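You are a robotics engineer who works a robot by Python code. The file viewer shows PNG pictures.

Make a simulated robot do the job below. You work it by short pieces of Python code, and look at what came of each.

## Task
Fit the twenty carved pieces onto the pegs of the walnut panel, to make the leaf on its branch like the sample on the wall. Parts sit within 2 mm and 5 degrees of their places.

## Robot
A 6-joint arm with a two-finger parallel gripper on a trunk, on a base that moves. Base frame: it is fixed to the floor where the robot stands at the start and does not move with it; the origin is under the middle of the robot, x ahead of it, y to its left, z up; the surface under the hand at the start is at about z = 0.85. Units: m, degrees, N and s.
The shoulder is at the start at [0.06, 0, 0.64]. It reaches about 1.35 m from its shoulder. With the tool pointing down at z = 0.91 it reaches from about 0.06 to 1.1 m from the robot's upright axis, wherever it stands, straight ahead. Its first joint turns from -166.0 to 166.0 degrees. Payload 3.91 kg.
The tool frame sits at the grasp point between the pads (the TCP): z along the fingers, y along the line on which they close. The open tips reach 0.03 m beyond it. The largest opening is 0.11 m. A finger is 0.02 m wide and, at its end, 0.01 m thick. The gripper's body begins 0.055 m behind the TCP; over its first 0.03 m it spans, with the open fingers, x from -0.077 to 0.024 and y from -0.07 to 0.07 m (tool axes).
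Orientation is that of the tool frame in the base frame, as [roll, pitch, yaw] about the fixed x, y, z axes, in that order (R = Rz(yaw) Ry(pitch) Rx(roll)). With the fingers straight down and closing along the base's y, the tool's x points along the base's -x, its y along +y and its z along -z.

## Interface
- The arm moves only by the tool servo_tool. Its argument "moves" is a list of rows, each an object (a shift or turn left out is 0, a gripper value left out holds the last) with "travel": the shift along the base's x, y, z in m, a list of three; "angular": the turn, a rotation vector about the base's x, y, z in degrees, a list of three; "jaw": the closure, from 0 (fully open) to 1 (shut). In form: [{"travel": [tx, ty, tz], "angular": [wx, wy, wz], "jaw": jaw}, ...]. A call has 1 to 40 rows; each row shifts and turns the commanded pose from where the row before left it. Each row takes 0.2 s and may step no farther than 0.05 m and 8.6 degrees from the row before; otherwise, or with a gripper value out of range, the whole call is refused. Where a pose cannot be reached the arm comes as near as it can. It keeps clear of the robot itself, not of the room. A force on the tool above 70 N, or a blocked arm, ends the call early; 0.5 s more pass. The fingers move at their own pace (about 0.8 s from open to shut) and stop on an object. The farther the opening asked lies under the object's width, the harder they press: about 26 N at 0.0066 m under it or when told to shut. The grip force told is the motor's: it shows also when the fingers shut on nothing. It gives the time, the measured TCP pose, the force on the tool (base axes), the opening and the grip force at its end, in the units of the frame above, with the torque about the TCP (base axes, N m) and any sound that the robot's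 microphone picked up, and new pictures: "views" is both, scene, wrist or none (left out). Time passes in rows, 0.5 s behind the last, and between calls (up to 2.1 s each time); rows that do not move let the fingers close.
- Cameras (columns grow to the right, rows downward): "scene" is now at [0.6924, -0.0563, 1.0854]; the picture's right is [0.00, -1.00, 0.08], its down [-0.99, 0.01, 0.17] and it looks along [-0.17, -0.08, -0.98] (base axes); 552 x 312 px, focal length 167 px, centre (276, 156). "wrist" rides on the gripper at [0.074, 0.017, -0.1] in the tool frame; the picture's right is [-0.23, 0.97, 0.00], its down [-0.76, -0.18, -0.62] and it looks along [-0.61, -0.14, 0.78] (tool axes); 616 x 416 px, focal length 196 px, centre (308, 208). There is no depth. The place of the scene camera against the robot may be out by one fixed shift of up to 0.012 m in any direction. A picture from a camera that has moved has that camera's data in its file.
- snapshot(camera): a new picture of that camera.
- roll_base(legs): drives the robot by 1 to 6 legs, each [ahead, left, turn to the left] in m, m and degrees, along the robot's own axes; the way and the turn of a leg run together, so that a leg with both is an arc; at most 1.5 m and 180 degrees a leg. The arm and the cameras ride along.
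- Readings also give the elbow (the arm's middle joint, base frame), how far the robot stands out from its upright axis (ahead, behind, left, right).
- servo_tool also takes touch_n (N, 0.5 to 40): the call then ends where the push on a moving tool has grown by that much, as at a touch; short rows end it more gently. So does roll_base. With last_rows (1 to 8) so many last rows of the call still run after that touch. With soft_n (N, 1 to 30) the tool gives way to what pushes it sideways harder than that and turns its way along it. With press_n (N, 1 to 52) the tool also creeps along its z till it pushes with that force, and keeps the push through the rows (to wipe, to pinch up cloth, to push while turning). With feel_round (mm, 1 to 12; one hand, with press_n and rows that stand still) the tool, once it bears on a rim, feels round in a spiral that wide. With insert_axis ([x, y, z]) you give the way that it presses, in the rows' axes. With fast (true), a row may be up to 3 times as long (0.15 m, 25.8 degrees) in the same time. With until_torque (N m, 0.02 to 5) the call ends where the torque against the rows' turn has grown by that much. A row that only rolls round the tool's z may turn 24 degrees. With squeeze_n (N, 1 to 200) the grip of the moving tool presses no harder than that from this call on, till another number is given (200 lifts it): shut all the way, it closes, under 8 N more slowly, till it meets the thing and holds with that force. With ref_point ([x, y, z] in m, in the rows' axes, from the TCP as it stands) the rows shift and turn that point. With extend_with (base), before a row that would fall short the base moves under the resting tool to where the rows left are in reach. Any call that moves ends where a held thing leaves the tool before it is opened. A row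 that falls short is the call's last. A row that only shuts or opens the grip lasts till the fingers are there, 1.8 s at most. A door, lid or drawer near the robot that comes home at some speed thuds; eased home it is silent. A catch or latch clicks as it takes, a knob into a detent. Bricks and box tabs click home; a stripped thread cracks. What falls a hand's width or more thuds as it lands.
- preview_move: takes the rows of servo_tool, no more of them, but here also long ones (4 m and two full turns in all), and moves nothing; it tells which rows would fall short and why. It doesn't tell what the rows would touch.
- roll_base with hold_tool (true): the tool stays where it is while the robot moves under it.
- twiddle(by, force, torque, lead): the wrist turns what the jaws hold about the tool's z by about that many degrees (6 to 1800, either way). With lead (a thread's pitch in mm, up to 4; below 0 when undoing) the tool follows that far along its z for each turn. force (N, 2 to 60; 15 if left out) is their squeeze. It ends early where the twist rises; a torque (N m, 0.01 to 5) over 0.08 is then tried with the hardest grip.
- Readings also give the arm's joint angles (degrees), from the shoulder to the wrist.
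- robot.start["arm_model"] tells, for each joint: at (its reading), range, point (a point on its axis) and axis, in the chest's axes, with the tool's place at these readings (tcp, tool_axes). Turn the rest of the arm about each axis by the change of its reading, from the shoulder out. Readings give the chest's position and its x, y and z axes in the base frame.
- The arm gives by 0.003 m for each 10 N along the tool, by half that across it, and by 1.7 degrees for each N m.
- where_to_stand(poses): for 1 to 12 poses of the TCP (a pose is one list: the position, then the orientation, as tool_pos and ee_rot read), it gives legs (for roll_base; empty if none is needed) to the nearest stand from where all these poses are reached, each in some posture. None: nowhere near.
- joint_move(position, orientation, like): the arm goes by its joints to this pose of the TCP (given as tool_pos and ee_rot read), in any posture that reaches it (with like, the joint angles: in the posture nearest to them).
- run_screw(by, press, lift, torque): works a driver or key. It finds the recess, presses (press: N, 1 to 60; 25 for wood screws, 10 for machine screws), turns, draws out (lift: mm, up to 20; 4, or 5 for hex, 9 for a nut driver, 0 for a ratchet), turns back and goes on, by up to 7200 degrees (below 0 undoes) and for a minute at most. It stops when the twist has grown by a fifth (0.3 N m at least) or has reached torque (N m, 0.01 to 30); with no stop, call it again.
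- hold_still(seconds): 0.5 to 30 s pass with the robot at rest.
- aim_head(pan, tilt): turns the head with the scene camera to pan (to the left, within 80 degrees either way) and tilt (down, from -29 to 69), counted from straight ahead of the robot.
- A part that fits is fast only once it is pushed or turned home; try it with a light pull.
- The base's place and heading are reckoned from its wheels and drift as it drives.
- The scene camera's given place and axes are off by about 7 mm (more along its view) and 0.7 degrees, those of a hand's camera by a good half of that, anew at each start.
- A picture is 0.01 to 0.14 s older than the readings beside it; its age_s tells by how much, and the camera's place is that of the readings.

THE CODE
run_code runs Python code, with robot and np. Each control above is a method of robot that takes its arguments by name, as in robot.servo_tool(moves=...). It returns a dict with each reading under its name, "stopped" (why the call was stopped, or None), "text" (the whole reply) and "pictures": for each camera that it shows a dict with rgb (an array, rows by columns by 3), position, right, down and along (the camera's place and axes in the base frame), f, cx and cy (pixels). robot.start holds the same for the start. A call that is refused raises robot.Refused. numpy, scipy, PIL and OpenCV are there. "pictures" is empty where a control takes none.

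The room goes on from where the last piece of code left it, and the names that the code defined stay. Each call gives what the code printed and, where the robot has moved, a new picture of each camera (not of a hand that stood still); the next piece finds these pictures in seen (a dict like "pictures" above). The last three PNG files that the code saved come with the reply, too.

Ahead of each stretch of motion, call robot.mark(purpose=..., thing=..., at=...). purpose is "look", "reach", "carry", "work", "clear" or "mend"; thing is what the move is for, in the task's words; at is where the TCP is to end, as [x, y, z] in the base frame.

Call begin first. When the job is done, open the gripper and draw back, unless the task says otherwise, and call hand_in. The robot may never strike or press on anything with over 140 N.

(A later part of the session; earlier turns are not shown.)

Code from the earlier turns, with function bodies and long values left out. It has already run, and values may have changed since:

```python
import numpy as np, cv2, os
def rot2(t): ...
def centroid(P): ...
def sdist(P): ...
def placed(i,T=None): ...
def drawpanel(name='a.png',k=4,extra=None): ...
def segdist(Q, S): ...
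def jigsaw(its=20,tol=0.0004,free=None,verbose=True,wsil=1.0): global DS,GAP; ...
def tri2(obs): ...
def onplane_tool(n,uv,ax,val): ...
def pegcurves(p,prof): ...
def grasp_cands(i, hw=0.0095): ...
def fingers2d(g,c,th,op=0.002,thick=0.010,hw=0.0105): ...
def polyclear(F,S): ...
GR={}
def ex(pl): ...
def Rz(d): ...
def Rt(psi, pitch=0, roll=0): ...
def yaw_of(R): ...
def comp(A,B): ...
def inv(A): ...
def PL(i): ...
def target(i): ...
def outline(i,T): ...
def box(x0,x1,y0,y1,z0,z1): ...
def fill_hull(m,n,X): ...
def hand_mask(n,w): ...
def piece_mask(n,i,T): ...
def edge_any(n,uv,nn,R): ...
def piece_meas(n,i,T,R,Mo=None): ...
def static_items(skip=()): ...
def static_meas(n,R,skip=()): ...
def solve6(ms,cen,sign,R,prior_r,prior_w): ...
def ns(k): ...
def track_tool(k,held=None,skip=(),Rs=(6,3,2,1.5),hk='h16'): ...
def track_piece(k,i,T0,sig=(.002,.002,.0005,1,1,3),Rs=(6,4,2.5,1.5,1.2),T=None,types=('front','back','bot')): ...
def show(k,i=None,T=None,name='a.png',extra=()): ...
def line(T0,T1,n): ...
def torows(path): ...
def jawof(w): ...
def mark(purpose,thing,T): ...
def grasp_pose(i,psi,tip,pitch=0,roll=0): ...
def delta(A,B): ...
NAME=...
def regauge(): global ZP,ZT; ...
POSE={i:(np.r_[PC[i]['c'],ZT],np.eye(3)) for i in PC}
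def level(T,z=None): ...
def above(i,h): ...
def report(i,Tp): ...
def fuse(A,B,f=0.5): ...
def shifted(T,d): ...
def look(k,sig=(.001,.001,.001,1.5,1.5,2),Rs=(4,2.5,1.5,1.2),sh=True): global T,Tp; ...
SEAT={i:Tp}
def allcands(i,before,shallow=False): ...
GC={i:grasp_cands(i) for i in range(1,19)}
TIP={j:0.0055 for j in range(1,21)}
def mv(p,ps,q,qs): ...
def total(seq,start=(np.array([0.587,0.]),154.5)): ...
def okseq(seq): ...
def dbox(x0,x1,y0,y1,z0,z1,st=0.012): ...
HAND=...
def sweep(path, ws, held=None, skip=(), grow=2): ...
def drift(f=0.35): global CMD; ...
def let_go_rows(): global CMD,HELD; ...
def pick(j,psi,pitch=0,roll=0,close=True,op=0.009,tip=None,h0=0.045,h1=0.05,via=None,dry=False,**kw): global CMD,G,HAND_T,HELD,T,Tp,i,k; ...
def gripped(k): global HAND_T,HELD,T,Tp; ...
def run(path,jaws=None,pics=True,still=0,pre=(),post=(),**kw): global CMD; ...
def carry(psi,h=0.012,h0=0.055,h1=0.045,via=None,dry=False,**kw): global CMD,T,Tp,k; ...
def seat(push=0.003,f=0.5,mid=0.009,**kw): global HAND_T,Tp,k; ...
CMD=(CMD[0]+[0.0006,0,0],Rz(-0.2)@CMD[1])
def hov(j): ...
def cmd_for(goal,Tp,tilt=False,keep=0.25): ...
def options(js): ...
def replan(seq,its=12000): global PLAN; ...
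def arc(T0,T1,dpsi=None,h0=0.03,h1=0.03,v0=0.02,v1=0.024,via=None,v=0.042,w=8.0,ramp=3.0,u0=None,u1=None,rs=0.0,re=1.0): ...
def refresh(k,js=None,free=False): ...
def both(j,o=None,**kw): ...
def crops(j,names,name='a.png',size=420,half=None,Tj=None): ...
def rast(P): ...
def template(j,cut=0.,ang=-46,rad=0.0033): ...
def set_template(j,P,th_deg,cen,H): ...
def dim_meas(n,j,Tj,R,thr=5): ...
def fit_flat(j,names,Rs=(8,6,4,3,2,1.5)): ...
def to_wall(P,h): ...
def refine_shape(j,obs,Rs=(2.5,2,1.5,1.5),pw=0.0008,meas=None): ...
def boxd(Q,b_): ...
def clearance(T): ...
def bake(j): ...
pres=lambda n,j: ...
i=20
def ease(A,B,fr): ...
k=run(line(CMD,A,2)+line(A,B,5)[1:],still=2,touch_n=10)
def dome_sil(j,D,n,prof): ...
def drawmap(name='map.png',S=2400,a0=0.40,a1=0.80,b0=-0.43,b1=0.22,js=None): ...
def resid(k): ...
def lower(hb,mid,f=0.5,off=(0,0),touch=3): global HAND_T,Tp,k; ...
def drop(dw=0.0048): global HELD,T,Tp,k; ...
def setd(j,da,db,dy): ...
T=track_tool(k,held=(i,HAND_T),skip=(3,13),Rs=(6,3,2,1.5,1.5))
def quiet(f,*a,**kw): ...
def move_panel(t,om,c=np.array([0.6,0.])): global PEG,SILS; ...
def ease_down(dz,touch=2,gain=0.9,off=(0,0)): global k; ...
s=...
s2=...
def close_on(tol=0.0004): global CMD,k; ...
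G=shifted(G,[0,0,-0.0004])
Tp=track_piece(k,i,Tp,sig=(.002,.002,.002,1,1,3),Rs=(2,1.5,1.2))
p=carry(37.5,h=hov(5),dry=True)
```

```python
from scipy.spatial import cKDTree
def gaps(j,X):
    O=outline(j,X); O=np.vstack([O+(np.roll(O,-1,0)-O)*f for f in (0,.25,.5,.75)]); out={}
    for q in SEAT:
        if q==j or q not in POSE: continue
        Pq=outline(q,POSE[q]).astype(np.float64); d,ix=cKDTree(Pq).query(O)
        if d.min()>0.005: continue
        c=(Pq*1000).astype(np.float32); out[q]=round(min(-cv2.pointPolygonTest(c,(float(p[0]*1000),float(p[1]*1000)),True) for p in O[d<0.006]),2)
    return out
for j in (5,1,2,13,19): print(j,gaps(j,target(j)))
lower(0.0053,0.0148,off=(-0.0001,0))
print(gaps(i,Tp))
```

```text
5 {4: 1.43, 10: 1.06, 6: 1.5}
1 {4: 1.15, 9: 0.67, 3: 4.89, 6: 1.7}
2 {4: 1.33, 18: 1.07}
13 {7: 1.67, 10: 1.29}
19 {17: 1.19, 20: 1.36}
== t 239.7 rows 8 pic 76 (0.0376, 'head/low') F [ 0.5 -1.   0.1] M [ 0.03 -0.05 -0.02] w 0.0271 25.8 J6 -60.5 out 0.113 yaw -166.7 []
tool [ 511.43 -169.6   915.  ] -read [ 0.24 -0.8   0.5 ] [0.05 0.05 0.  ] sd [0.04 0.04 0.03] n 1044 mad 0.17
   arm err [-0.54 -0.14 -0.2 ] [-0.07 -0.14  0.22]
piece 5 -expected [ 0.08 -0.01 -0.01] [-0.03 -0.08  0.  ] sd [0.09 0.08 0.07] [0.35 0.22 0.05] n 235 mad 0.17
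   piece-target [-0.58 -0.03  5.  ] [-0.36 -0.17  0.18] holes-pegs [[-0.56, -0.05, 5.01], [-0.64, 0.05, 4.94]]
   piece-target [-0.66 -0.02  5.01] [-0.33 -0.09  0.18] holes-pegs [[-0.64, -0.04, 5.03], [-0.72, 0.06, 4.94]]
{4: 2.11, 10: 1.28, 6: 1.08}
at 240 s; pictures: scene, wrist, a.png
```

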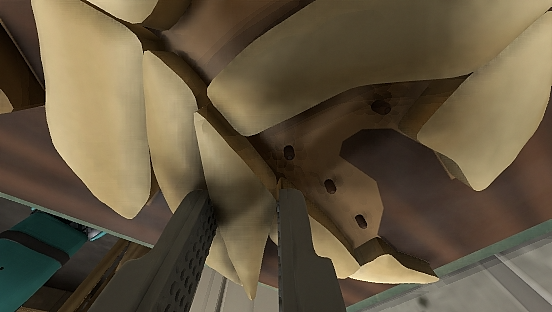

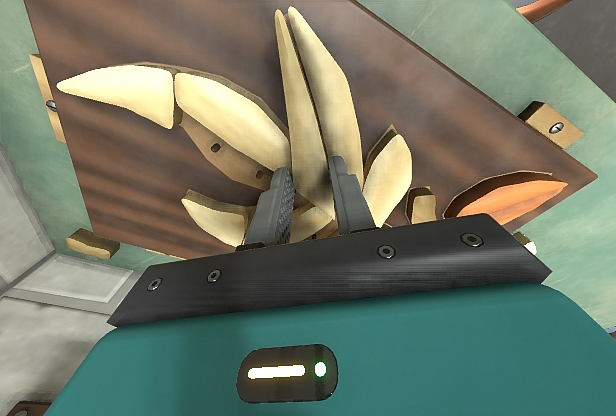

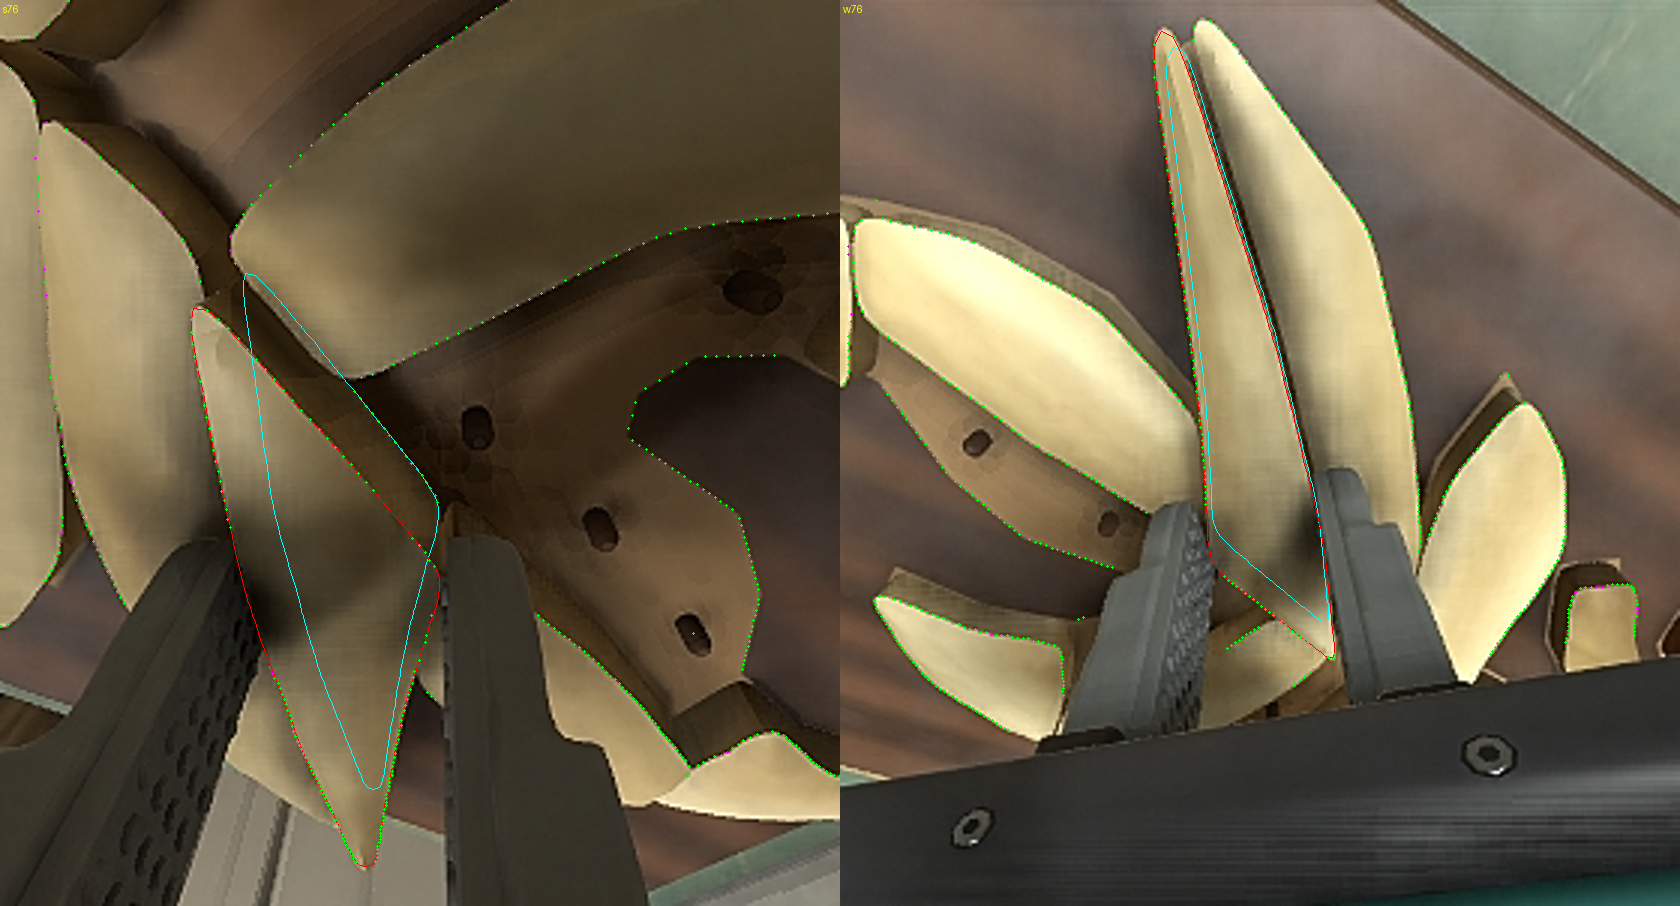

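```python
drop(); print(gaps(i,Tp)); refresh(k,[6,10,4,3])
```

```text
== t 240.7 rows 2 pic 77 (0.0376, 'head/low') F [ 0.4 -0.3  0.8] M [ 0.02  0.02 -0.02] w 0.0326 0.5 J6 -60.5 out 0.113 yaw -166.7 []
tool [ 511.2  -169.79  915.02] -read [ 0.24 -0.77  0.52] [ 0.02 -0.01  0.  ] sd [0.04 0.05 0.04] n 1015 mad 0.20
piece 5 -expected [ 0.11 -0.15  0.02] [ 0.02 -0.01 -0.34] sd [0.09 0.09 0.07] [0.37 0.25 0.04] n 304 mad 0.22
   piece-target [-0.52 -0.18 -0.28] [ 0.02 -0.01 -0.16] holes-pegs [[-0.53, -0.15, -0.28], [-0.46, -0.24, -0.27]]
{4: 1.74, 10: 1.06, 6: 1.45}
   set pieces
     6:[-0.07, -0.54, -0.31] [-0.0, -0.0, -0.1] sd0.05 mad0.30
     10:[0.0, 0.21, -0.3] [0.0, 0.0, 0.1] sd0.07 mad0.16
     4:[0.15, 0.16, -0.29] [-0.0, 0.0, 0.2] sd0.04 mad0.23
     3:[0.1, 0.05, -0.3] [-0.0, 0.0, -1.1] sd0.06 mad0.28
at 241 s; pictures: scene, wrist, a.png
```

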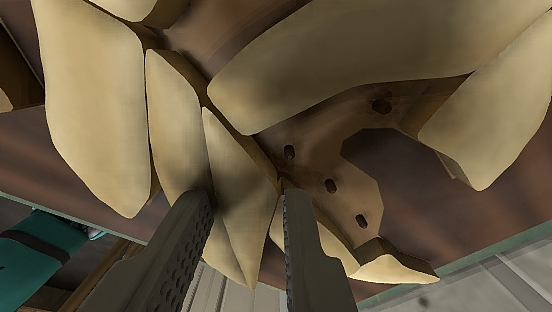

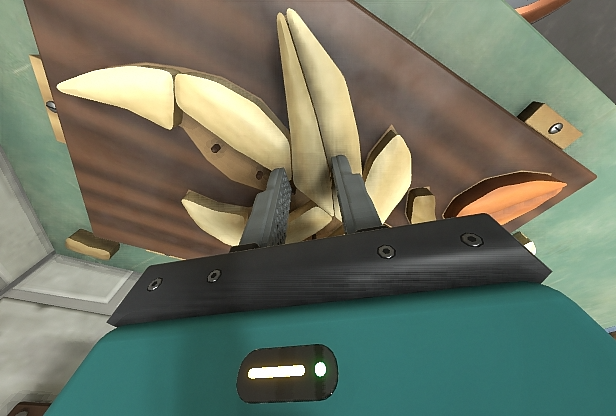

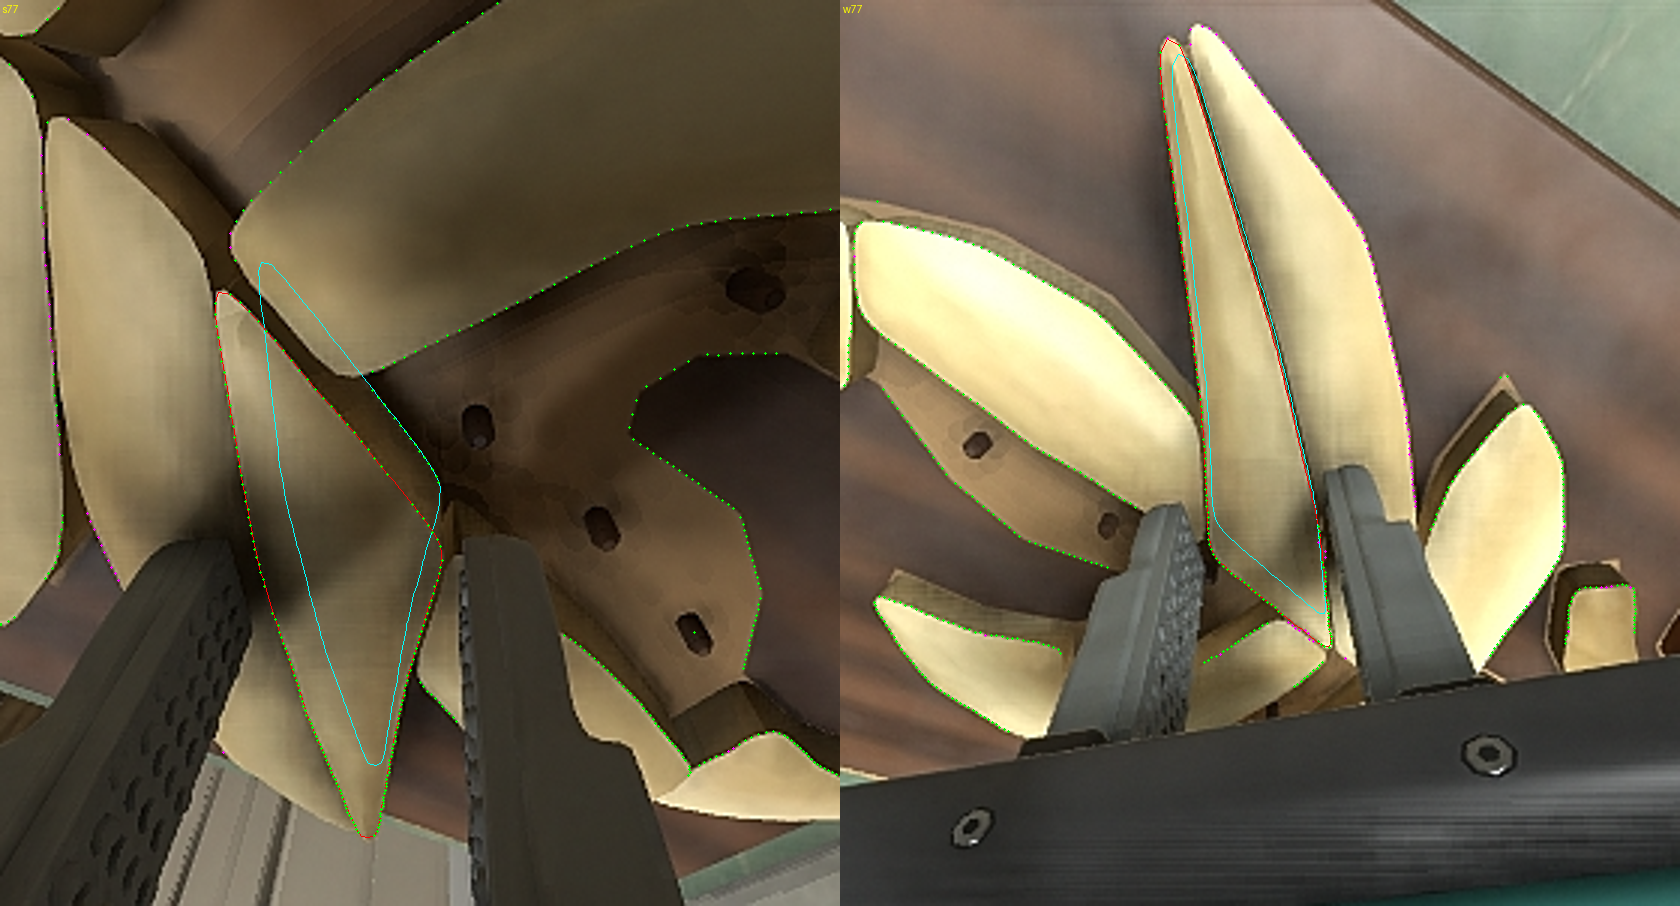

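```python
refresh(k,[6,5,3,10],free=True)
print(GR[1]); print(len(GC[1]))
for g in GC[1][:25]: print({a:(np.round(v,4) if not isinstance(v,str) else v) for a,v in g.items()})
O=outline(1,POSE[1])
for a in np.arange(0.66,0.756,0.005):
    ix=np.where((O[:,0]-a)*(np.roll(O[:,0],-1)-a)<=0)[0]; print(round(a,3),np.sort(O[ix,1]*1000).round(1))
print(POSE[1][0])
```

```text
set pieces
     6:[-0.15, -0.59, -0.42] [0.2, 0.1, -0.1] sd0.14 mad0.32
     5:[-0.5, -0.16, -0.26] [0.1, -0.0, -0.2] sd0.09 mad0.21
     3:[-0.0, 0.22, -0.49] [0.0, 0.3, -0.8] sd0.17 mad0.30
     10:[-0.06, 0.22, -0.27] [0.1, 0.2, 0.1] sd0.08 mad0.15
{'ang': np.float64(178.5), 's': np.float64(2.7755575615628914e-17), 'y': np.float64(0.0008744908870636304), 'w': np.float64(0.024778091206543847), 'marg': np.float64(0.008334141433506597), 'wedge': np.float64(0.0), 'pegx': array([-0.0133503 ,  0.01834144]), 'c': array([-2.28915027e-05, -8.74191221e-04])}
624
{'ang': np.float64(0.0), 's': np.float64(-0.03), 'y': np.float64(-0.0002), 'w': np.float64(0.0238), 'marg': np.float64(0.001), 'wedge': np.float64(5.8578), 'pegx': array([0.0117, 0.0433]), 'c': array([-0.03  , -0.0002])}
{'ang': np.float64(0.0), 's': np.float64(-0.029), 'y': np.float64(-0.0002), 'w': np.float64(0.024), 'marg': np.float64(0.0006), 'wedge': np.float64(5.1235), 'pegx': array([0.0107, 0.0423]), 'c': array([-0.029 , -0.0002])}
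{'ang': np.float64(0.0), 's': np.float64(-0.028), 'y': np.float64(-0.0002), 'w': np.float64(0.0241), 'marg': np.float64(0.0012), 'wedge': np.float64(4.6906), 'pegx': array([0.0097, 0.0413]), 'c': array([-0.028 , -0.0002])}
{'ang': np.float64(0.0), 's': np.float64(-0.027), 'y': np.float64(-0.0002), 'w': np.float64(0.0242), 'marg': np.float64(0.001), 'wedge': np.float64(2.6415), 'pegx': array([0.0087, 0.0403]), 'c': array([-0.027 , -0.0002])}
{'ang': np.float64(0.0), 's': np.float64(-0.026), 'y': np.float64(-0.0002), 'w': np.float64(0.0243), 'marg': np.float64(0.0016), 'wedge': np.float64(2.3838), 'pegx': array([0.0077, 0.0393]), 'c': array([-0.026 , -0.0002])}
{'ang': np.float64(0.0), 's': np.float64(-0.025), 'y': np.float64(-0.0002), 'w': np.float64(0.0244), 'marg': np.float64(0.0016), 'wedge': np.float64(2.1225), 'pegx': array([0.0067, 0.0383]), 'c': array([-0.025 , -0.0002])}
{'ang': np.float64(0.0), 's': np.float64(-0.024), 'y': np.float64(-0.0002), 'w': np.float64(0.0244), 'marg': np.float64(0.002), 'wedge': np.float64(1.6249), 'pegx': array([0.0057, 0.0373]), 'c': array([-0.024 , -0.0002])}
{'ang': np.float64(0.0), 's': np.float64(-0.023), 'y': np.float64(-0.0002), 'w': np.float64(0.0245), 'marg': np.float64(0.0026), 'wedge': np.float64(1.6249), 'pegx': array([0.0047, 0.0363]), 'c': array([-0.023 , -0.0002])}
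{'ang': np.float64(0.0), 's': np.float64(-0.022), 'y': np.float64(-0.0002), 'w': np.float64(0.0245), 'marg': np.float64(0.0024), 'wedge': np.float64(1.6249), 'pegx': array([0.0037, 0.0353]), 'c': array([-0.022 , -0.0002])}
{'ang': np.float64(0.0), 's': np.float64(-0.021), 'y': np.float64(-0.0002), 'w': np.float64(0.0246), 'marg': np.float64(0.0026), 'wedge': np.float64(1.6249), 'pegx': array([0.0027, 0.0343]), 'c': array([-0.021 , -0.0002])}
{'ang': np.float64(0.0), 's': np.float64(-0.02), 'y': np.float64(-0.0003), 'w': np.float64(0.0247), 'marg': np.float64(0.0012), 'wedge': np.float64(2.2549), 'pegx': array([0.0017, 0.0333]), 'c': array([-0.02  , -0.0003])}
{'ang': np.float64(0.0), 's': np.float64(-0.019), 'y': np.float64(-0.0003), 'w': np.float64(0.0247), 'marg': np.float64(0.0006), 'wedge': np.float64(4.0549), 'pegx': array([0.0007, 0.0323]), 'c': array([-0.019 , -0.0003])}
{'ang': np.float64(0.0), 's': np.float64(0.006), 'y': np.float64(-0.0009), 'w': np.float64(0.0248), 'marg': np.float64(0.0008), 'wedge': np.float64(2.0608), 'pegx': array([-0.0243,  0.0073]), 'c': array([ 0.006 , -0.0009])}
{'ang': np.float64(0.0), 's': np.float64(0.007), 'y': np.float64(-0.0009), 'w': np.float64(0.0248), 'marg': np.float64(0.0016), 'wedge': np.float64(2.0608), 'pegx': array([-0.0253,  0.0063]), 'c': array([ 0.007 , -0.0009])}
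{'ang': np.float64(0.0), 's': np.float64(0.008), 'y': np.float64(-0.001), 'w': np.float64(0.0247), 'marg': np.float64(0.0026), 'wedge': np.float64(1.6467), 'pegx': array([-0.0263,  0.0053]), 'c': array([ 0.008, -0.001])}
{'ang': np.float64(0.0), 's': np.float64(0.009), 'y': np.float64(-0.001), 'w': np.float64(0.0247), 'marg': np.float64(0.0028), 'wedge': np.float64(1.1031), 'pegx': array([-0.0273,  0.0043]), 'c': array([ 0.009, -0.001])}
{'ang': np.float64(0.0), 's': np.float64(0.01), 'y': np.float64(-0.001), 'w': np.float64(0.0246), 'marg': np.float64(0.0032), 'wedge': np.float64(1.1031), 'pegx': array([-0.0283,  0.0033]), 'c': array([ 0.01 , -0.001])}
{'ang': np.float64(0.0), 's': np.float64(0.011), 'y': np.float64(-0.001), 'w': np.float64(0.0246), 'marg': np.float64(0.003), 'wedge': np.float64(1.1031), 'pegx': array([-0.0293,  0.0023]), 'c': array([ 0.011, -0.001])}
{'ang': np.float64(0.0), 's': np.float64(0.012), 'y': np.float64(-0.001), 'w': np.float64(0.0246), 'marg': np.float64(0.0022), 'wedge': np.float64(1.1031), 'pegx': array([-0.0303,  0.0013]), 'c': array([ 0.012, -0.001])}
{'ang': np.float64(0.0), 's': np.float64(0.013), 'y': np.float64(-0.001), 'w': np.float64(0.0245), 'marg': np.float64(0.0024), 'wedge': np.float64(1.9054), 'pegx': array([-0.0313,  0.0003]), 'c': array([ 0.013, -0.001])}
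{'ang': np.float64(0.0), 's': np.float64(0.014), 'y': np.float64(-0.001), 'w': np.float64(0.0245), 'marg': np.float64(0.002), 'wedge': np.float64(2.2257), 'pegx': array([-0.0323, -0.0007]), 'c': array([ 0.014, -0.001])}
{'ang': np.float64(0.0), 's': np.float64(0.015), 'y': np.float64(-0.001), 'w': np.float64(0.0244), 'marg': np.float64(0.0022), 'wedge': np.float64(2.381), 'pegx': array([-0.0333, -0.0017]), 'c': array([ 0.015, -0.001])}
{'ang': np.float64(0.0), 's': np.float64(0.016), 'y': np.float64(-0.001), 'w': np.float64(0.0243), 'marg': np.float64(0.0016), 'wedge': np.float64(2.381), 'pegx': array([-0.0343, -0.0027]), 'c': array([ 0.016, -0.001])}
{'ang': np.float64(0.0), 's': np.float64(0.017), 'y': np.float64(-0.001), 'w': np.float64(0.0243), 'marg': np.float64(0.0018), 'wedge': np.float64(2.381), 'pegx': array([-0.0353, -0.0037]), 'c': array([ 0.017, -0.001])}
{'ang': np.float64(0.0), 's': np.float64(0.018), 'y': np.float64(-0.001), 'w': np.float64(0.0242), 'marg': np.float64(0.0012), 'wedge': np.float64(2.8701), 'pegx': array([-0.0363, -0.0047]), 'c': array([ 0.018, -0.001])}
0.66 [446.9 459.4]
0.665 [445.5 460.7]
0.67 [444.6 462.6]
0.675 [443.5 463.9]
0.68 [442.8 465.7]
0.685 [442.6 466.5]
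0.69 [442.3 466.7]
0.695 [442.  466.4]
0.7 [441.8 466.2]
0.705 [441.4 466. ]
0.71 [441.4 465.8]
0.715 [441.6 465.7]
0.72 [442.2 465.5]
0.725 [443.1 465.4]
0.73 [444.3 465.4]
0.735 [445.  465.6]
0.74 [446.3 466.3]
0.745 [447.2 467.2]
0.75 [448.2 467.7]
0.755 [449.8 465.8]
[0.70503295 0.45465772 0.84985   ]
at 241 s; pictures: none, as the robot has not moved
```

```python
print(robot.start['arm_model'] if len(str(robot.start['arm_model']))<1500 else [ (j['range']) for j in robot.start['arm_model']['joints']])
print(HAND['head'].min(0),HAND['head'].max(0))
g0=GR[1]
for g in GC[1]:
    if not(g['ang']>173 or g['ang']<0.1) or g['marg']<0.0028 or g['wedge']>2.5 or not(-0.016<g['c'][0]<0.001): continue
    GR[1]=g; ps=g['ang']-180 if g['ang']>90 else g['ang']; out=[]
    for pitch in (6,8,10,12,14):
        G_=grasp_pose(1,ps,0.0125,pitch); Hh=comp(target(1),comp(inv(POSE[1]),G_))
        out.append((pitch,clearance(G_)[0],clearance(shifted(Hh,[0,0,0.02]))[0]))
    print(g['ang'],(g['c']*1000).round(1),'marg %.1f wedge %.1f'%(g['marg']*1000,g['wedge']),out,round(np.degrees(np.arctan2(Hh[0][1],Hh[0][0]))-yaw_of(Hh[1]),1))
GR[1]=g0
```

```text
0.0164)] -165.8
176.5 [-13.   -0.3] marg 5.9 wedge 0.2 [(6, 0.0018, 0.0336), (8, 0.0068, 0.0296), (10, 0.0116, 0.0256), (12, 0.0164, 0.0216), (14, 0.0214, 0.0156)] -165.8
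176.5 [-14.   -0.2] marg 5.7 wedge 0.2 [(6, 0.0028, 0.0328), (8, 0.0078, 0.0288), (10, 0.0126, 0.0248), (12, 0.0174, 0.021), (14, 0.0224, 0.0147)] -165.9
176.5 [-15.   -0.2] marg 5.1 wedge 0.2 [(6, 0.0038, 0.032), (8, 0.0088, 0.0281), (10, 0.0136, 0.024), (12, 0.0184, 0.0204), (14, 0.0234, 0.0139)] -165.9
177.0 [-3.  -0.7] marg 4.3 wedge 0.2 [(6, -0.008, 0.0409), (8, -0.003, 0.0364), (10, 0.0018, 0.0324), (12, 0.0067, 0.0283), (14, 0.0117, 0.0237)] -166.1
177.0 [-4.  -0.7] marg 9.3 wedge 0.0 [(6, -0.007, 0.0401), (8, -0.002, 0.0357), (10, 0.0028, 0.0316), (12, 0.0077, 0.0275), (14, 0.0127, 0.0228)] -166.1
177.0 [-5.  -0.6] marg 9.3 wedge 0.0 [(6, -0.006, 0.0392), (8, -0.001, 0.0349), (10, 0.0038, 0.0308), (12, 0.0087, 0.0268), (14, 0.0137, 0.022)] -166.2
177.0 [-6.  -0.6] marg 9.3 wedge 0.0 [(6, -0.005, 0.0384), (8, 0.0, 0.0341), (10, 0.0048, 0.0301), (12, 0.0097, 0.026), (14, 0.0147, 0.0211)] -166.2
177.0 [-7.  -0.6] marg 9.3 wedge 0.0 [(6, -0.004, 0.0376), (8, 0.001, 0.0334), (10, 0.0058, 0.0293), (12, 0.0107, 0.0253), (14, 0.0157, 0.0203)] -166.2
177.0 [-8.  -0.5] marg 8.9 wedge 0.0 [(6, -0.003, 0.0368), (8, 0.002, 0.0326), (10, 0.0068, 0.0286), (12, 0.0117, 0.0246), (14, 0.0167, 0.0194)] -166.2
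177.0 [-9.  -0.5] marg 8.7 wedge 0.0 [(6, -0.002, 0.036), (8, 0.003, 0.0319), (10, 0.0078, 0.0279), (12, 0.0127, 0.0238), (14, 0.0177, 0.0186)] -166.2
177.0 [-10.   -0.4] marg 7.9 wedge 0.0 [(6, -0.001, 0.0353), (8, 0.004, 0.0311), (10, 0.0088, 0.0272), (12, 0.0137, 0.023), (14, 0.0187, 0.0177)] -166.3
177.0 [-11.   -0.4] marg 7.7 wedge 0.0 [(6, 0.0, 0.0345), (8, 0.005, 0.0304), (10, 0.0098, 0.0264), (12, 0.0147, 0.0223), (14, 0.0197, 0.0169)] -166.3
177.0 [-12.   -0.3] marg 6.9 wedge 0.0 [(6, 0.001, 0.0338), (8, 0.006, 0.0297), (10, 0.0108, 0.0257), (12, 0.0157, 0.0216), (14, 0.0207, 0.0161)] -166.3
177.0 [-13.   -0.3] marg 6.9 wedge 0.0 [(6, 0.002, 0.033), (8, 0.007, 0.0289), (10, 0.0118, 0.025), (12, 0.0167, 0.0209), (14, 0.0217, 0.0152)] -166.3
177.0 [-14.   -0.2] marg 6.1 wedge 0.0 [(6, 0.003, 0.0323), (8, 0.008, 0.0282), (10, 0.0128, 0.0242), (12, 0.0177, 0.0202), (14, 0.0227, 0.0144)] -166.4
177.0 [-15.   -0.2] marg 6.1 wedge 0.0 [(6, 0.004, 0.0315), (8, 0.009, 0.0275), (10, 0.0138, 0.0234), (12, 0.0187, 0.0196), (14, 0.0237, 0.0136)] -166.4
177.5 [ 1.  -0.9] marg 6.5 wedge 0.0 [(6, -0.0117, 0.0438), (8, -0.0067, 0.0392), (10, -0.0019, 0.0351), (12, 0.003, 0.031), (14, 0.0079, 0.0269)] -166.5
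177.5 [-0.  -0.9] marg 7.3 wedge 0.0 [(6, -0.0107, 0.0429), (8, -0.0057, 0.0383), (10, -0.0009, 0.0342), (12, 0.004, 0.0302), (14, 0.0089, 0.026)] -166.5
177.5 [-1.  -0.8] marg 7.5 wedge 0.0 [(6, -0.0097, 0.0421), (8, -0.0047, 0.0375), (10, 0.0001, 0.0334), (12, 0.005, 0.0293), (14, 0.0099, 0.0251)] -166.6
177.5 [-2.  -0.8] marg 8.3 wedge 0.0 [(6, -0.0087, 0.0413), (8, -0.0037, 0.0367), (10, 0.0011, 0.0326), (12, 0.006, 0.0285), (14, 0.0109, 0.0242)] -166.6
177.5 [-3.  -0.8] marg 9.1 wedge 0.0 [(6, -0.0077, 0.0404), (8, -0.0027, 0.0359), (10, 0.0021, 0.0318), (12, 0.007, 0.0277), (14, 0.0119, 0.0234)] -166.6
177.5 [-4.  -0.7] marg 8.5 wedge 0.0 [(6, -0.0067, 0.0396), (8, -0.0017, 0.0351), (10, 0.0031, 0.031), (12, 0.008, 0.0269), (14, 0.0129, 0.0225)] -166.6
177.5 [-5.  -0.7] marg 9.3 wedge 0.0 [(6, -0.0057, 0.0387), (8, -0.0007, 0.0343), (10, 0.0041, 0.0302), (12, 0.009, 0.0261), (14, 0.0139, 0.0216)] -166.6
177.5 [-6.  -0.7] marg 9.3 wedge 0.0 [(6, -0.0047, 0.0379), (8, 0.0003, 0.0335), (10, 0.0051, 0.0294), (12, 0.01, 0.0253), (14, 0.0149, 0.0208)] -166.7
177.5 [-7.  -0.6] marg 9.3 wedge 0.0 [(6, -0.0037, 0.0371), (8, 0.0013, 0.0327), (10, 0.0061, 0.0287), (12, 0.011, 0.0246), (14, 0.0159, 0.0199)] -166.7
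177.5 [-8.  -0.6] marg 9.3 wedge 0.0 [(6, -0.0027, 0.0363), (8, 0.0023, 0.032), (10, 0.0071, 0.0279), (12, 0.012, 0.0238), (14, 0.0169, 0.0191)] -166.7
177.5 [-9.  -0.5] marg 9.1 wedge 0.0 [(6, -0.0017, 0.0355), (8, 0.0033, 0.0313), (10, 0.0081, 0.0272), (12, 0.013, 0.0231), (14, 0.0179, 0.0182)] -166.7
177.5 [-10.   -0.5] marg 8.3 wedge 0.0 [(6, -0.0007, 0.0347), (8, 0.0043, 0.0305), (10, 0.0091, 0.0265), (12, 0.014, 0.0224), (14, 0.0189, 0.0174)] -166.8
177.5 [-11.   -0.4] marg 8.1 wedge 0.0 [(6, 0.0003, 0.0339), (8, 0.0053, 0.0298), (10, 0.0101, 0.0258), (12, 0.015, 0.0216), (14, 0.0199, 0.0165)] -166.8
177.5 [-12.   -0.4] marg 7.3 wedge 0.0 [(6, 0.0013, 0.0332), (8, 0.0063, 0.029), (10, 0.0111, 0.025), (12, 0.016, 0.0209), (14, 0.0209, 0.0157)] -166.8
177.5 [-13.   -0.3] marg 7.1 wedge 0.0 [(6, 0.0023, 0.0324), (8, 0.0073, 0.0283), (10, 0.0121, 0.0243), (12, 0.017, 0.0202), (14, 0.0219, 0.0149)] -166.8
177.5 [-14.   -0.3] marg 6.3 wedge 0.0 [(6, 0.0033, 0.0317), (8, 0.0083, 0.0276), (10, 0.0131, 0.0236), (12, 0.018, 0.0195), (14, 0.0229, 0.014)] -166.8
177.5 [-15.   -0.2] marg 6.1 wedge 0.0 [(6, 0.0043, 0.0309), (8, 0.0093, 0.0269), (10, 0.0141, 0.0228), (12, 0.019, 0.0188), (14, 0.0239, 0.0132)] -166.9
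178.0 [ 1.  -0.9] marg 7.3 wedge 0.0 [(6, -0.0114, 0.0433), (8, -0.0064, 0.0387), (10, -0.0016, 0.0345), (12, 0.0032, 0.0305), (14, 0.0082, 0.0265)] -167.0
178.0 [-0.  -0.9] marg 7.7 wedge 0.0 [(6, -0.0104, 0.0425), (8, -0.0054, 0.0379), (10, -0.0006, 0.0337), (12, 0.0042, 0.0297), (14, 0.0092, 0.0257)] -167.0
178.0 [-1.  -0.9] marg 8.9 wedge 0.0 [(6, -0.0094, 0.0417), (8, -0.0044, 0.037), (10, 0.0004, 0.0329), (12, 0.0052, 0.0288), (14, 0.0102, 0.0248)] -167.1
178.0 [-2.  -0.8] marg 8.7 wedge 0.0 [(6, -0.0084, 0.0408), (8, -0.0034, 0.0362), (10, 0.0014, 0.0321), (12, 0.0062, 0.028), (14, 0.0112, 0.0239)] -167.1
178.0 [-3.  -0.8] marg 7.9 wedge 0.0 [(6, -0.0074, 0.04), (8, -0.0024, 0.0354), (10, 0.0024, 0.0313), (12, 0.0072, 0.0271), (14, 0.0122, 0.0231)] -167.1
178.0 [-4.  -0.7] marg 6.9 wedge 0.0 [(6, -0.0064, 0.0392), (8, -0.0014, 0.0346), (10, 0.0034, 0.0304), (12, 0.0082, 0.0263), (14, 0.0132, 0.0222)] -167.1
178.0 [-5.  -0.7] marg 6.7 wedge 0.0 [(6, -0.0054, 0.0383), (8, -0.0004, 0.0338), (10, 0.0044, 0.0296), (12, 0.0092, 0.0255), (14, 0.0142, 0.0214)] -167.1
178.0 [-6.  -0.7] marg 5.9 wedge 0.0 [(6, -0.0044, 0.0375), (8, 0.0006, 0.033), (10, 0.0054, 0.0288), (12, 0.0102, 0.0247), (14, 0.0152, 0.0205)] -167.2
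178.0 [-7.  -0.6] marg 5.7 wedge 0.0 [(6, -0.0034, 0.0366), (8, 0.0016, 0.0322), (10, 0.0064, 0.028), (12, 0.0112, 0.0239), (14, 0.0162, 0.0196)] -167.2
178.0 [-8.  -0.6] marg 4.9 wedge 0.5 [(6, -0.0024, 0.0358), (8, 0.0026, 0.0314), (10, 0.0073, 0.0273), (12, 0.0122, 0.0232), (14, 0.0172, 0.0188)] -167.2
178.0 [-9.  -0.5] marg 4.9 wedge 0.7 [(6, -0.0014, 0.035), (8, 0.0036, 0.0307), (10, 0.0083, 0.0265), (12, 0.0132, 0.0224), (14, 0.0182, 0.0179)] -167.2
178.0 [-10.   -0.5] marg 4.1 wedge 0.7 [(6, -0.0004, 0.0342), (8, 0.0046, 0.0299), (10, 0.0093, 0.0258), (12, 0.0142, 0.0217), (14, 0.0192, 0.0171)] -167.2
178.0 [-11.   -0.5] marg 4.1 wedge 0.7 [(6, 0.0006, 0.0334), (8, 0.0056, 0.0292), (10, 0.0103, 0.0251), (12, 0.0152, 0.021), (14, 0.0202, 0.0162)] -167.3
178.0 [-12.   -0.4] marg 3.5 wedge 0.8 [(6, 0.0016, 0.0326), (8, 0.0066, 0.0284), (10, 0.0113, 0.0244), (12, 0.0162, 0.0202), (14, 0.0212, 0.0154)] -167.3
178.0 [-13.   -0.4] marg 3.5 wedge 0.9 [(6, 0.0026, 0.0319), (8, 0.0076, 0.0277), (10, 0.0123, 0.0237), (12, 0.0172, 0.0195), (14, 0.0222, 0.0145)] -167.3
178.0 [-14.   -0.3] marg 2.9 wedge 0.9 [(6, 0.0036, 0.0311), (8, 0.0086, 0.0269), (10, 0.0133, 0.0229), (12, 0.0182, 0.0188), (14, 0.0232, 0.0137)] -167.3
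178.0 [-15.   -0.3] marg 5.3 wedge 0.0 [(6, 0.0045, 0.0304), (8, 0.0096, 0.0262), (10, 0.0143, 0.0222), (12, 0.0192, 0.0181), (14, 0.0242, 0.0129)] -167.4
178.5 [ 1.  -0.9] marg 8.9 wedge 0.0 [(6, -0.0112, 0.0429), (8, -0.0062, 0.0383), (10, -0.0014, 0.034), (12, 0.0035, 0.0301), (14, 0.0085, 0.026)] -167.5
178.5 [-0.  -0.9] marg 8.3 wedge 0.0 [(6, -0.0102, 0.0421), (8, -0.0052, 0.0374), (10, -0.0004, 0.0332), (12, 0.0045, 0.0292), (14, 0.0095, 0.0252)] -167.5
at 241 s; pictures: none, as the robot has not moved
```

```python
GR[1]=[g for g in GC[1] if g['ang']==177 and abs(g['c'][0]+0.010)<0.0003][0]; TIP[1]=0.0128; print(GR[1])
drift()
p=pick(1,-3.0,10.5,close=False,dry=True); cl=[clearance(X)[0] for X in p]; print(cl)
if min(cl)>0.009: pick(1,-3.0,10.5,close=False)
```

```text
{'ang': np.float64(177.0), 's': np.float64(0.010000000000000037), 'y': np.float64(0.0009472770549781772), 'w': np.float64(0.024562908094169555), 'marg': np.float64(0.007905842512309089), 'wedge': np.float64(0.0), 'pegx': array([-0.02335207,  0.0083283 ]), 'c': array([-0.01003587, -0.00042262])}
sweep {'finger': (0.0094, 0), 'piece': (1,)} rows 22 (0.01, 'head/back')
every row is in reach
[0.0376, 0.0478, 0.0694, 0.0795, 0.0829, 0.0845, 0.0855, 0.0861, 0.0765, 0.086, 0.0836, 0.0742, 0.0651, 0.0562, 0.0476, 0.0391, 0.0308, 0.0235, 0.0163, 0.0106, 0.01, 0.01, 0.01]
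sweep {'finger': (0.0094, 0), 'piece': (1,)} rows 22 (0.01, 'head/back')
== t 246.2 rows 23 pic 78 (0.01, 'head/back') F [-0.1 -0.  -1.2] M [0.01 0.03 0.03] w 0.0329 0.0 J6 41.1 out 0.095 yaw 152.8 []
tool [688.58 455.21 892.72] -read [0.69 0.96 0.32] [ 0.06  0.02 -0.03] sd [0.05 0.04 0.04] n 631 mad 0.28
   arm err [-0.96  0.68  0.57] [0.06 0.12 0.17]
at 246 s; pictures: scene, wrist, a.png
```

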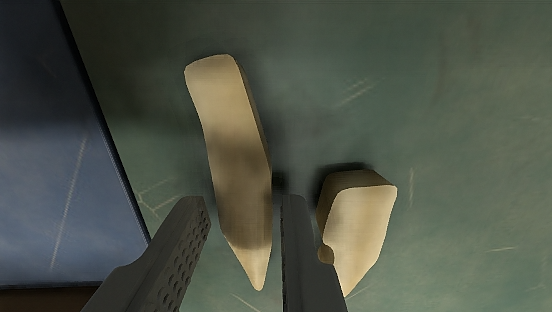

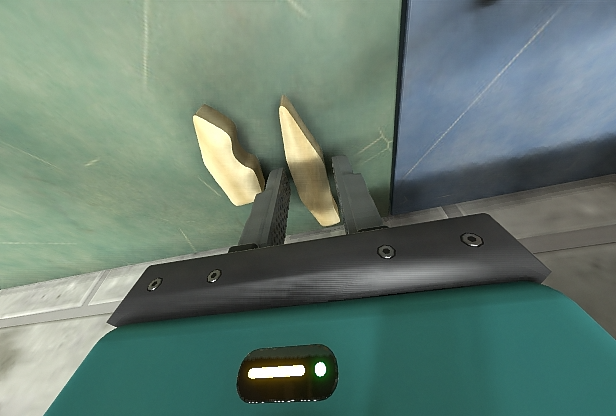

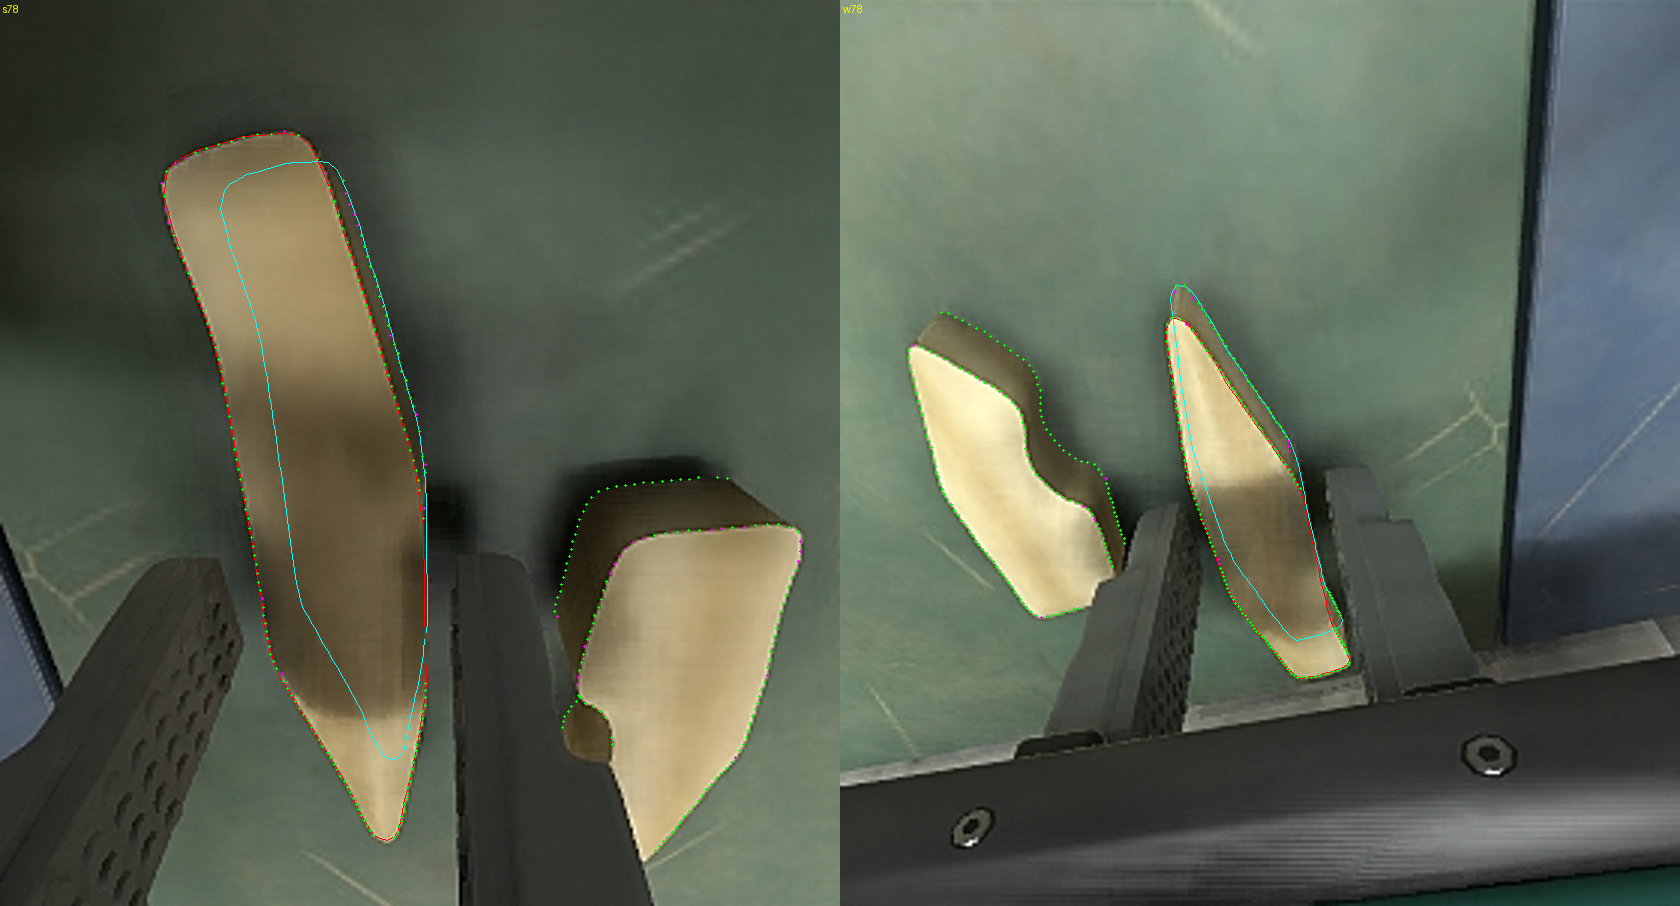

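```python
close_on()
Tp=track_piece(k,i,Tp,sig=(.002,.002,.002,1,1,3),Rs=(2,1.5,1.2)); print(((T[0]+T[1]@[0,0,.03]-Tp[0])[2]*1000).round(2),hov(1))
HAND_T=comp(inv(T),Tp)
p=carry(152.9,h=hov(1),dry=True); print([clearance(X)[0] for X in p])
```

```text
trim [ 0.    0.   -0.57]
== t 247.4 rows 5 pic 79 (0.01, 'head/back') F [ 0.1  0.  -0. ] M [-0.    0.08 -0.01] w 0.0231 25.9 J6 41.9 out 0.094 yaw 152.1 []
tool [688.17 454.79 891.87] -read [-0.04  1.5   0.27] [0.01 0.06 0.02] sd [0.08 0.06 0.09] n 307 mad 0.24
   arm err [-1.36  0.27  0.29] [-0.   -0.14 -0.48] width 0.0231 0.0246
piece 1 -expected [-0.52 -0.1   0.08] [-0.17 -0.08 -0.53] sd [0.05 0.08 0.07] [0.3  0.1  0.04] n 259 mad 0.23
piece 1 -expected [-0.52 -0.05  0.03] [-0.03 -0.04 -0.52] sd [0.05 0.05 0.06] [0.17 0.09 0.04] n 258 mad 0.25
   tips over its bottom 12.5
piece 1 -expected [-0.   -0.04  0.04] [-0.12 -0.04 -0.02] sd [0.05 0.08 0.07] [0.29 0.1  0.04] n 260 mad 0.23
12.46 0.018482014263348667
sweep {'finger': (0.0105, 0), 'piece': (0.0009, 23)} rows 24 (0.0105, 'head/back')
every row is in reach
[0.0105, 0.0105, 0.012, 0.0121, 0.0137, 0.0172, 0.0226, 0.0297, 0.0387, 0.0492, 0.0613, 0.0748, 0.0578, 0.0459, 0.0421, 0.0393, 0.0387, 0.0361, 0.0329, 0.0327, 0.0284, 0.0259, 0.0254, 0.0259, 0.0251]
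at 247 s; pictures: scene, wrist, a.png
```

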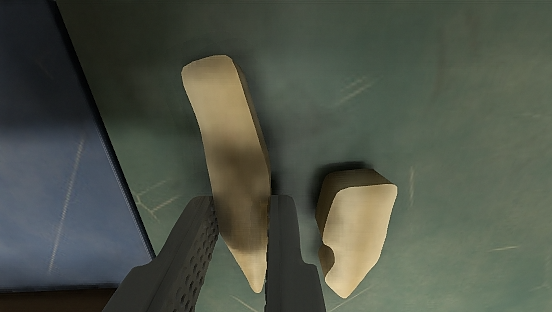

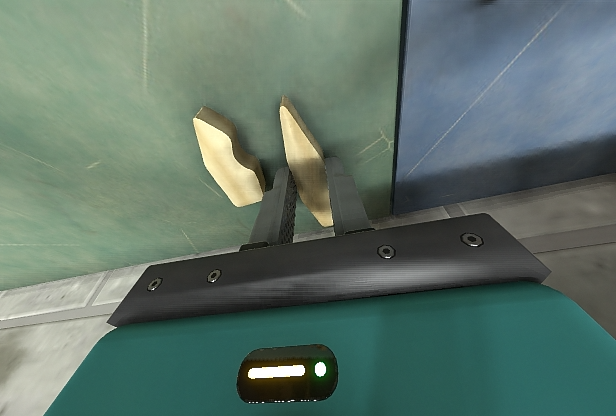

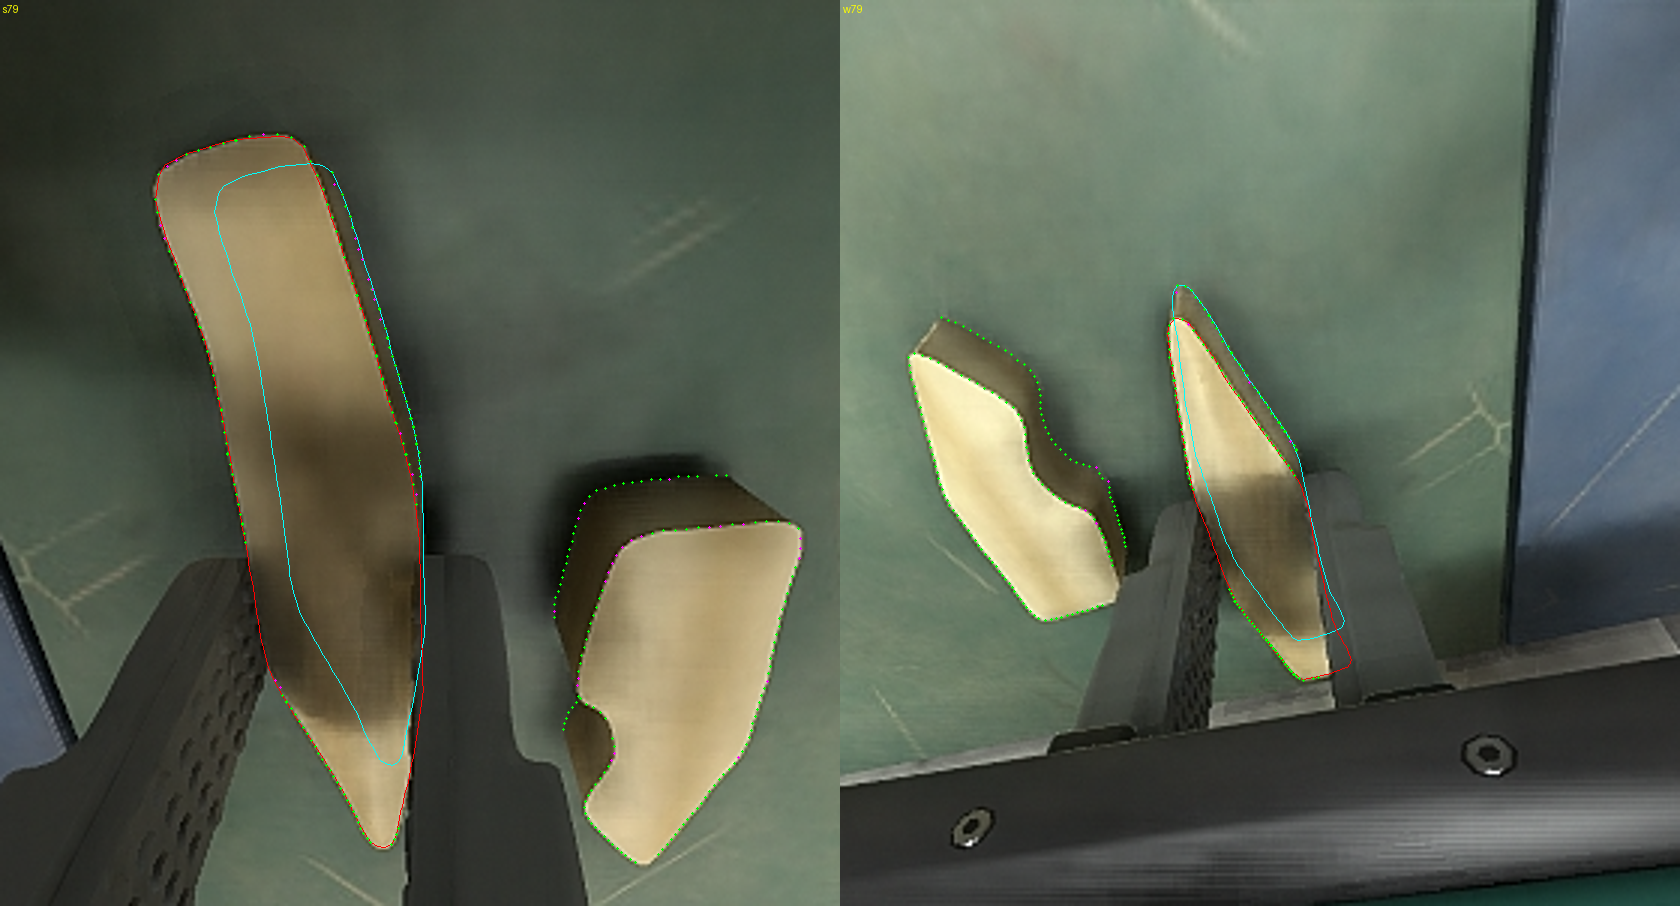

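```python
carry(152.9,h=hov(1)); refresh(k); resid(k); print(gaps(1,target(1)),gaps(1,Tp))
```

```text
sweep {'finger': (0.0105, 0), 'piece': (0.0009, 23)} rows 24 (0.0105, 'head/back')
== t 253.3 rows 25 pic 80 (0.0105, 'head/back') F [ 0.5  0.2 -0.7] M [ 0.01 -0.02  0.02] w 0.0231 26.0 J6 -170.7 out 0.088 yaw -51.5 []
tool [ 610.54 -144.99  927.73] -read [ 0.51 -0.6   1.03] [-0.03  0.04 -0.08] sd [0.05 0.04 0.03] n 1510 mad 0.19
   arm err [ 0.64 -0.35 -0.83] [ 0.13  0.24 -0.12]
piece 1 -expected [ 0.15 -0.09 -0.03] [ 0.17 -0.15 -0.01] sd [0.07 0.1  0.09] [0.42 0.2  0.05] n 218 mad 0.28
   piece-target [ 0.63 -0.31 17.7 ] [ 0.3   0.09 -0.14] holes-pegs [[0.61, -0.35, 17.64], [0.64, -0.28, 17.75]]
   piece-target [ 0.48 -0.22 17.73] [ 0.13  0.24 -0.12] holes-pegs [[0.46, -0.25, 17.64], [0.49, -0.19, 17.79]]
   set pieces
     17:[0.11, -0.11, -0.3] [0.0, 0.0, 0.7] sd0.08 mad0.42
     14:[-0.26, 0.54, -0.3] [-0.0, 0.0, 0.0] sd0.17 mad0.32
     4:[0.12, 0.14, -0.3] [-0.0, -0.0, 0.2] sd0.05 mad0.20
     20:[0.14, -0.28, -0.3] [0.0, -0.0, 0.0] sd0.06 mad0.30
     7:[0.5, -0.38, -0.3] [0.0, 0.0, -0.0] sd0.08 mad0.21
     10:[-0.02, 0.14, -0.29] [0.0, 0.0, 0.1] sd0.09 mad0.23
     16:[0.41, -0.09, -0.3] [0.0, -0.0, 0.1] sd0.07 mad0.23
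     9:[0.08, -0.6, -0.3] [-0.0, -0.0, -0.1] sd0.05 mad0.19
     18:[-0.22, 0.19, -0.29] [-0.0, 0.0, 0.3] sd0.05 mad0.14
     5:[-0.54, -0.23, -0.3] [0.0, 0.0, -0.2] sd0.07 mad0.18
s80 0.034 {'sil': (108, 0.07), 'peg': (6, 0.12), 17: (36, 0.47), 4: (71, 0.14), 20: (100, 0.31), 10: (45, 0.09), 16: (54, 0.12), 9: (85, 0.15), 3: (4, 0.3), 18: (68, 0.1), 6: (13, 0.31), 5: (83, 0.17), 1: (124, 0.21)}
w80 0.029 {'sil': (132, 0.12), 17: (54, 0.17), 14: (51, 0.19), 4: (80, 0.13), 20: (81, 0.11), 7: (53, 0.14), 10: (104, 0.09), 16: (27, 0.23), 9: (58, 0.1), 3: (12, 0.06), 18: (91, 0.12), 5: (94, 0.09), 1: (94, 0.17)}
{4: 1.18, 9: 0.68, 3: 4.95, 6: 1.11} {4: 1.21, 9: 0.69, 6: 1.8}
at 253 s; pictures: scene, wrist, a.png
```

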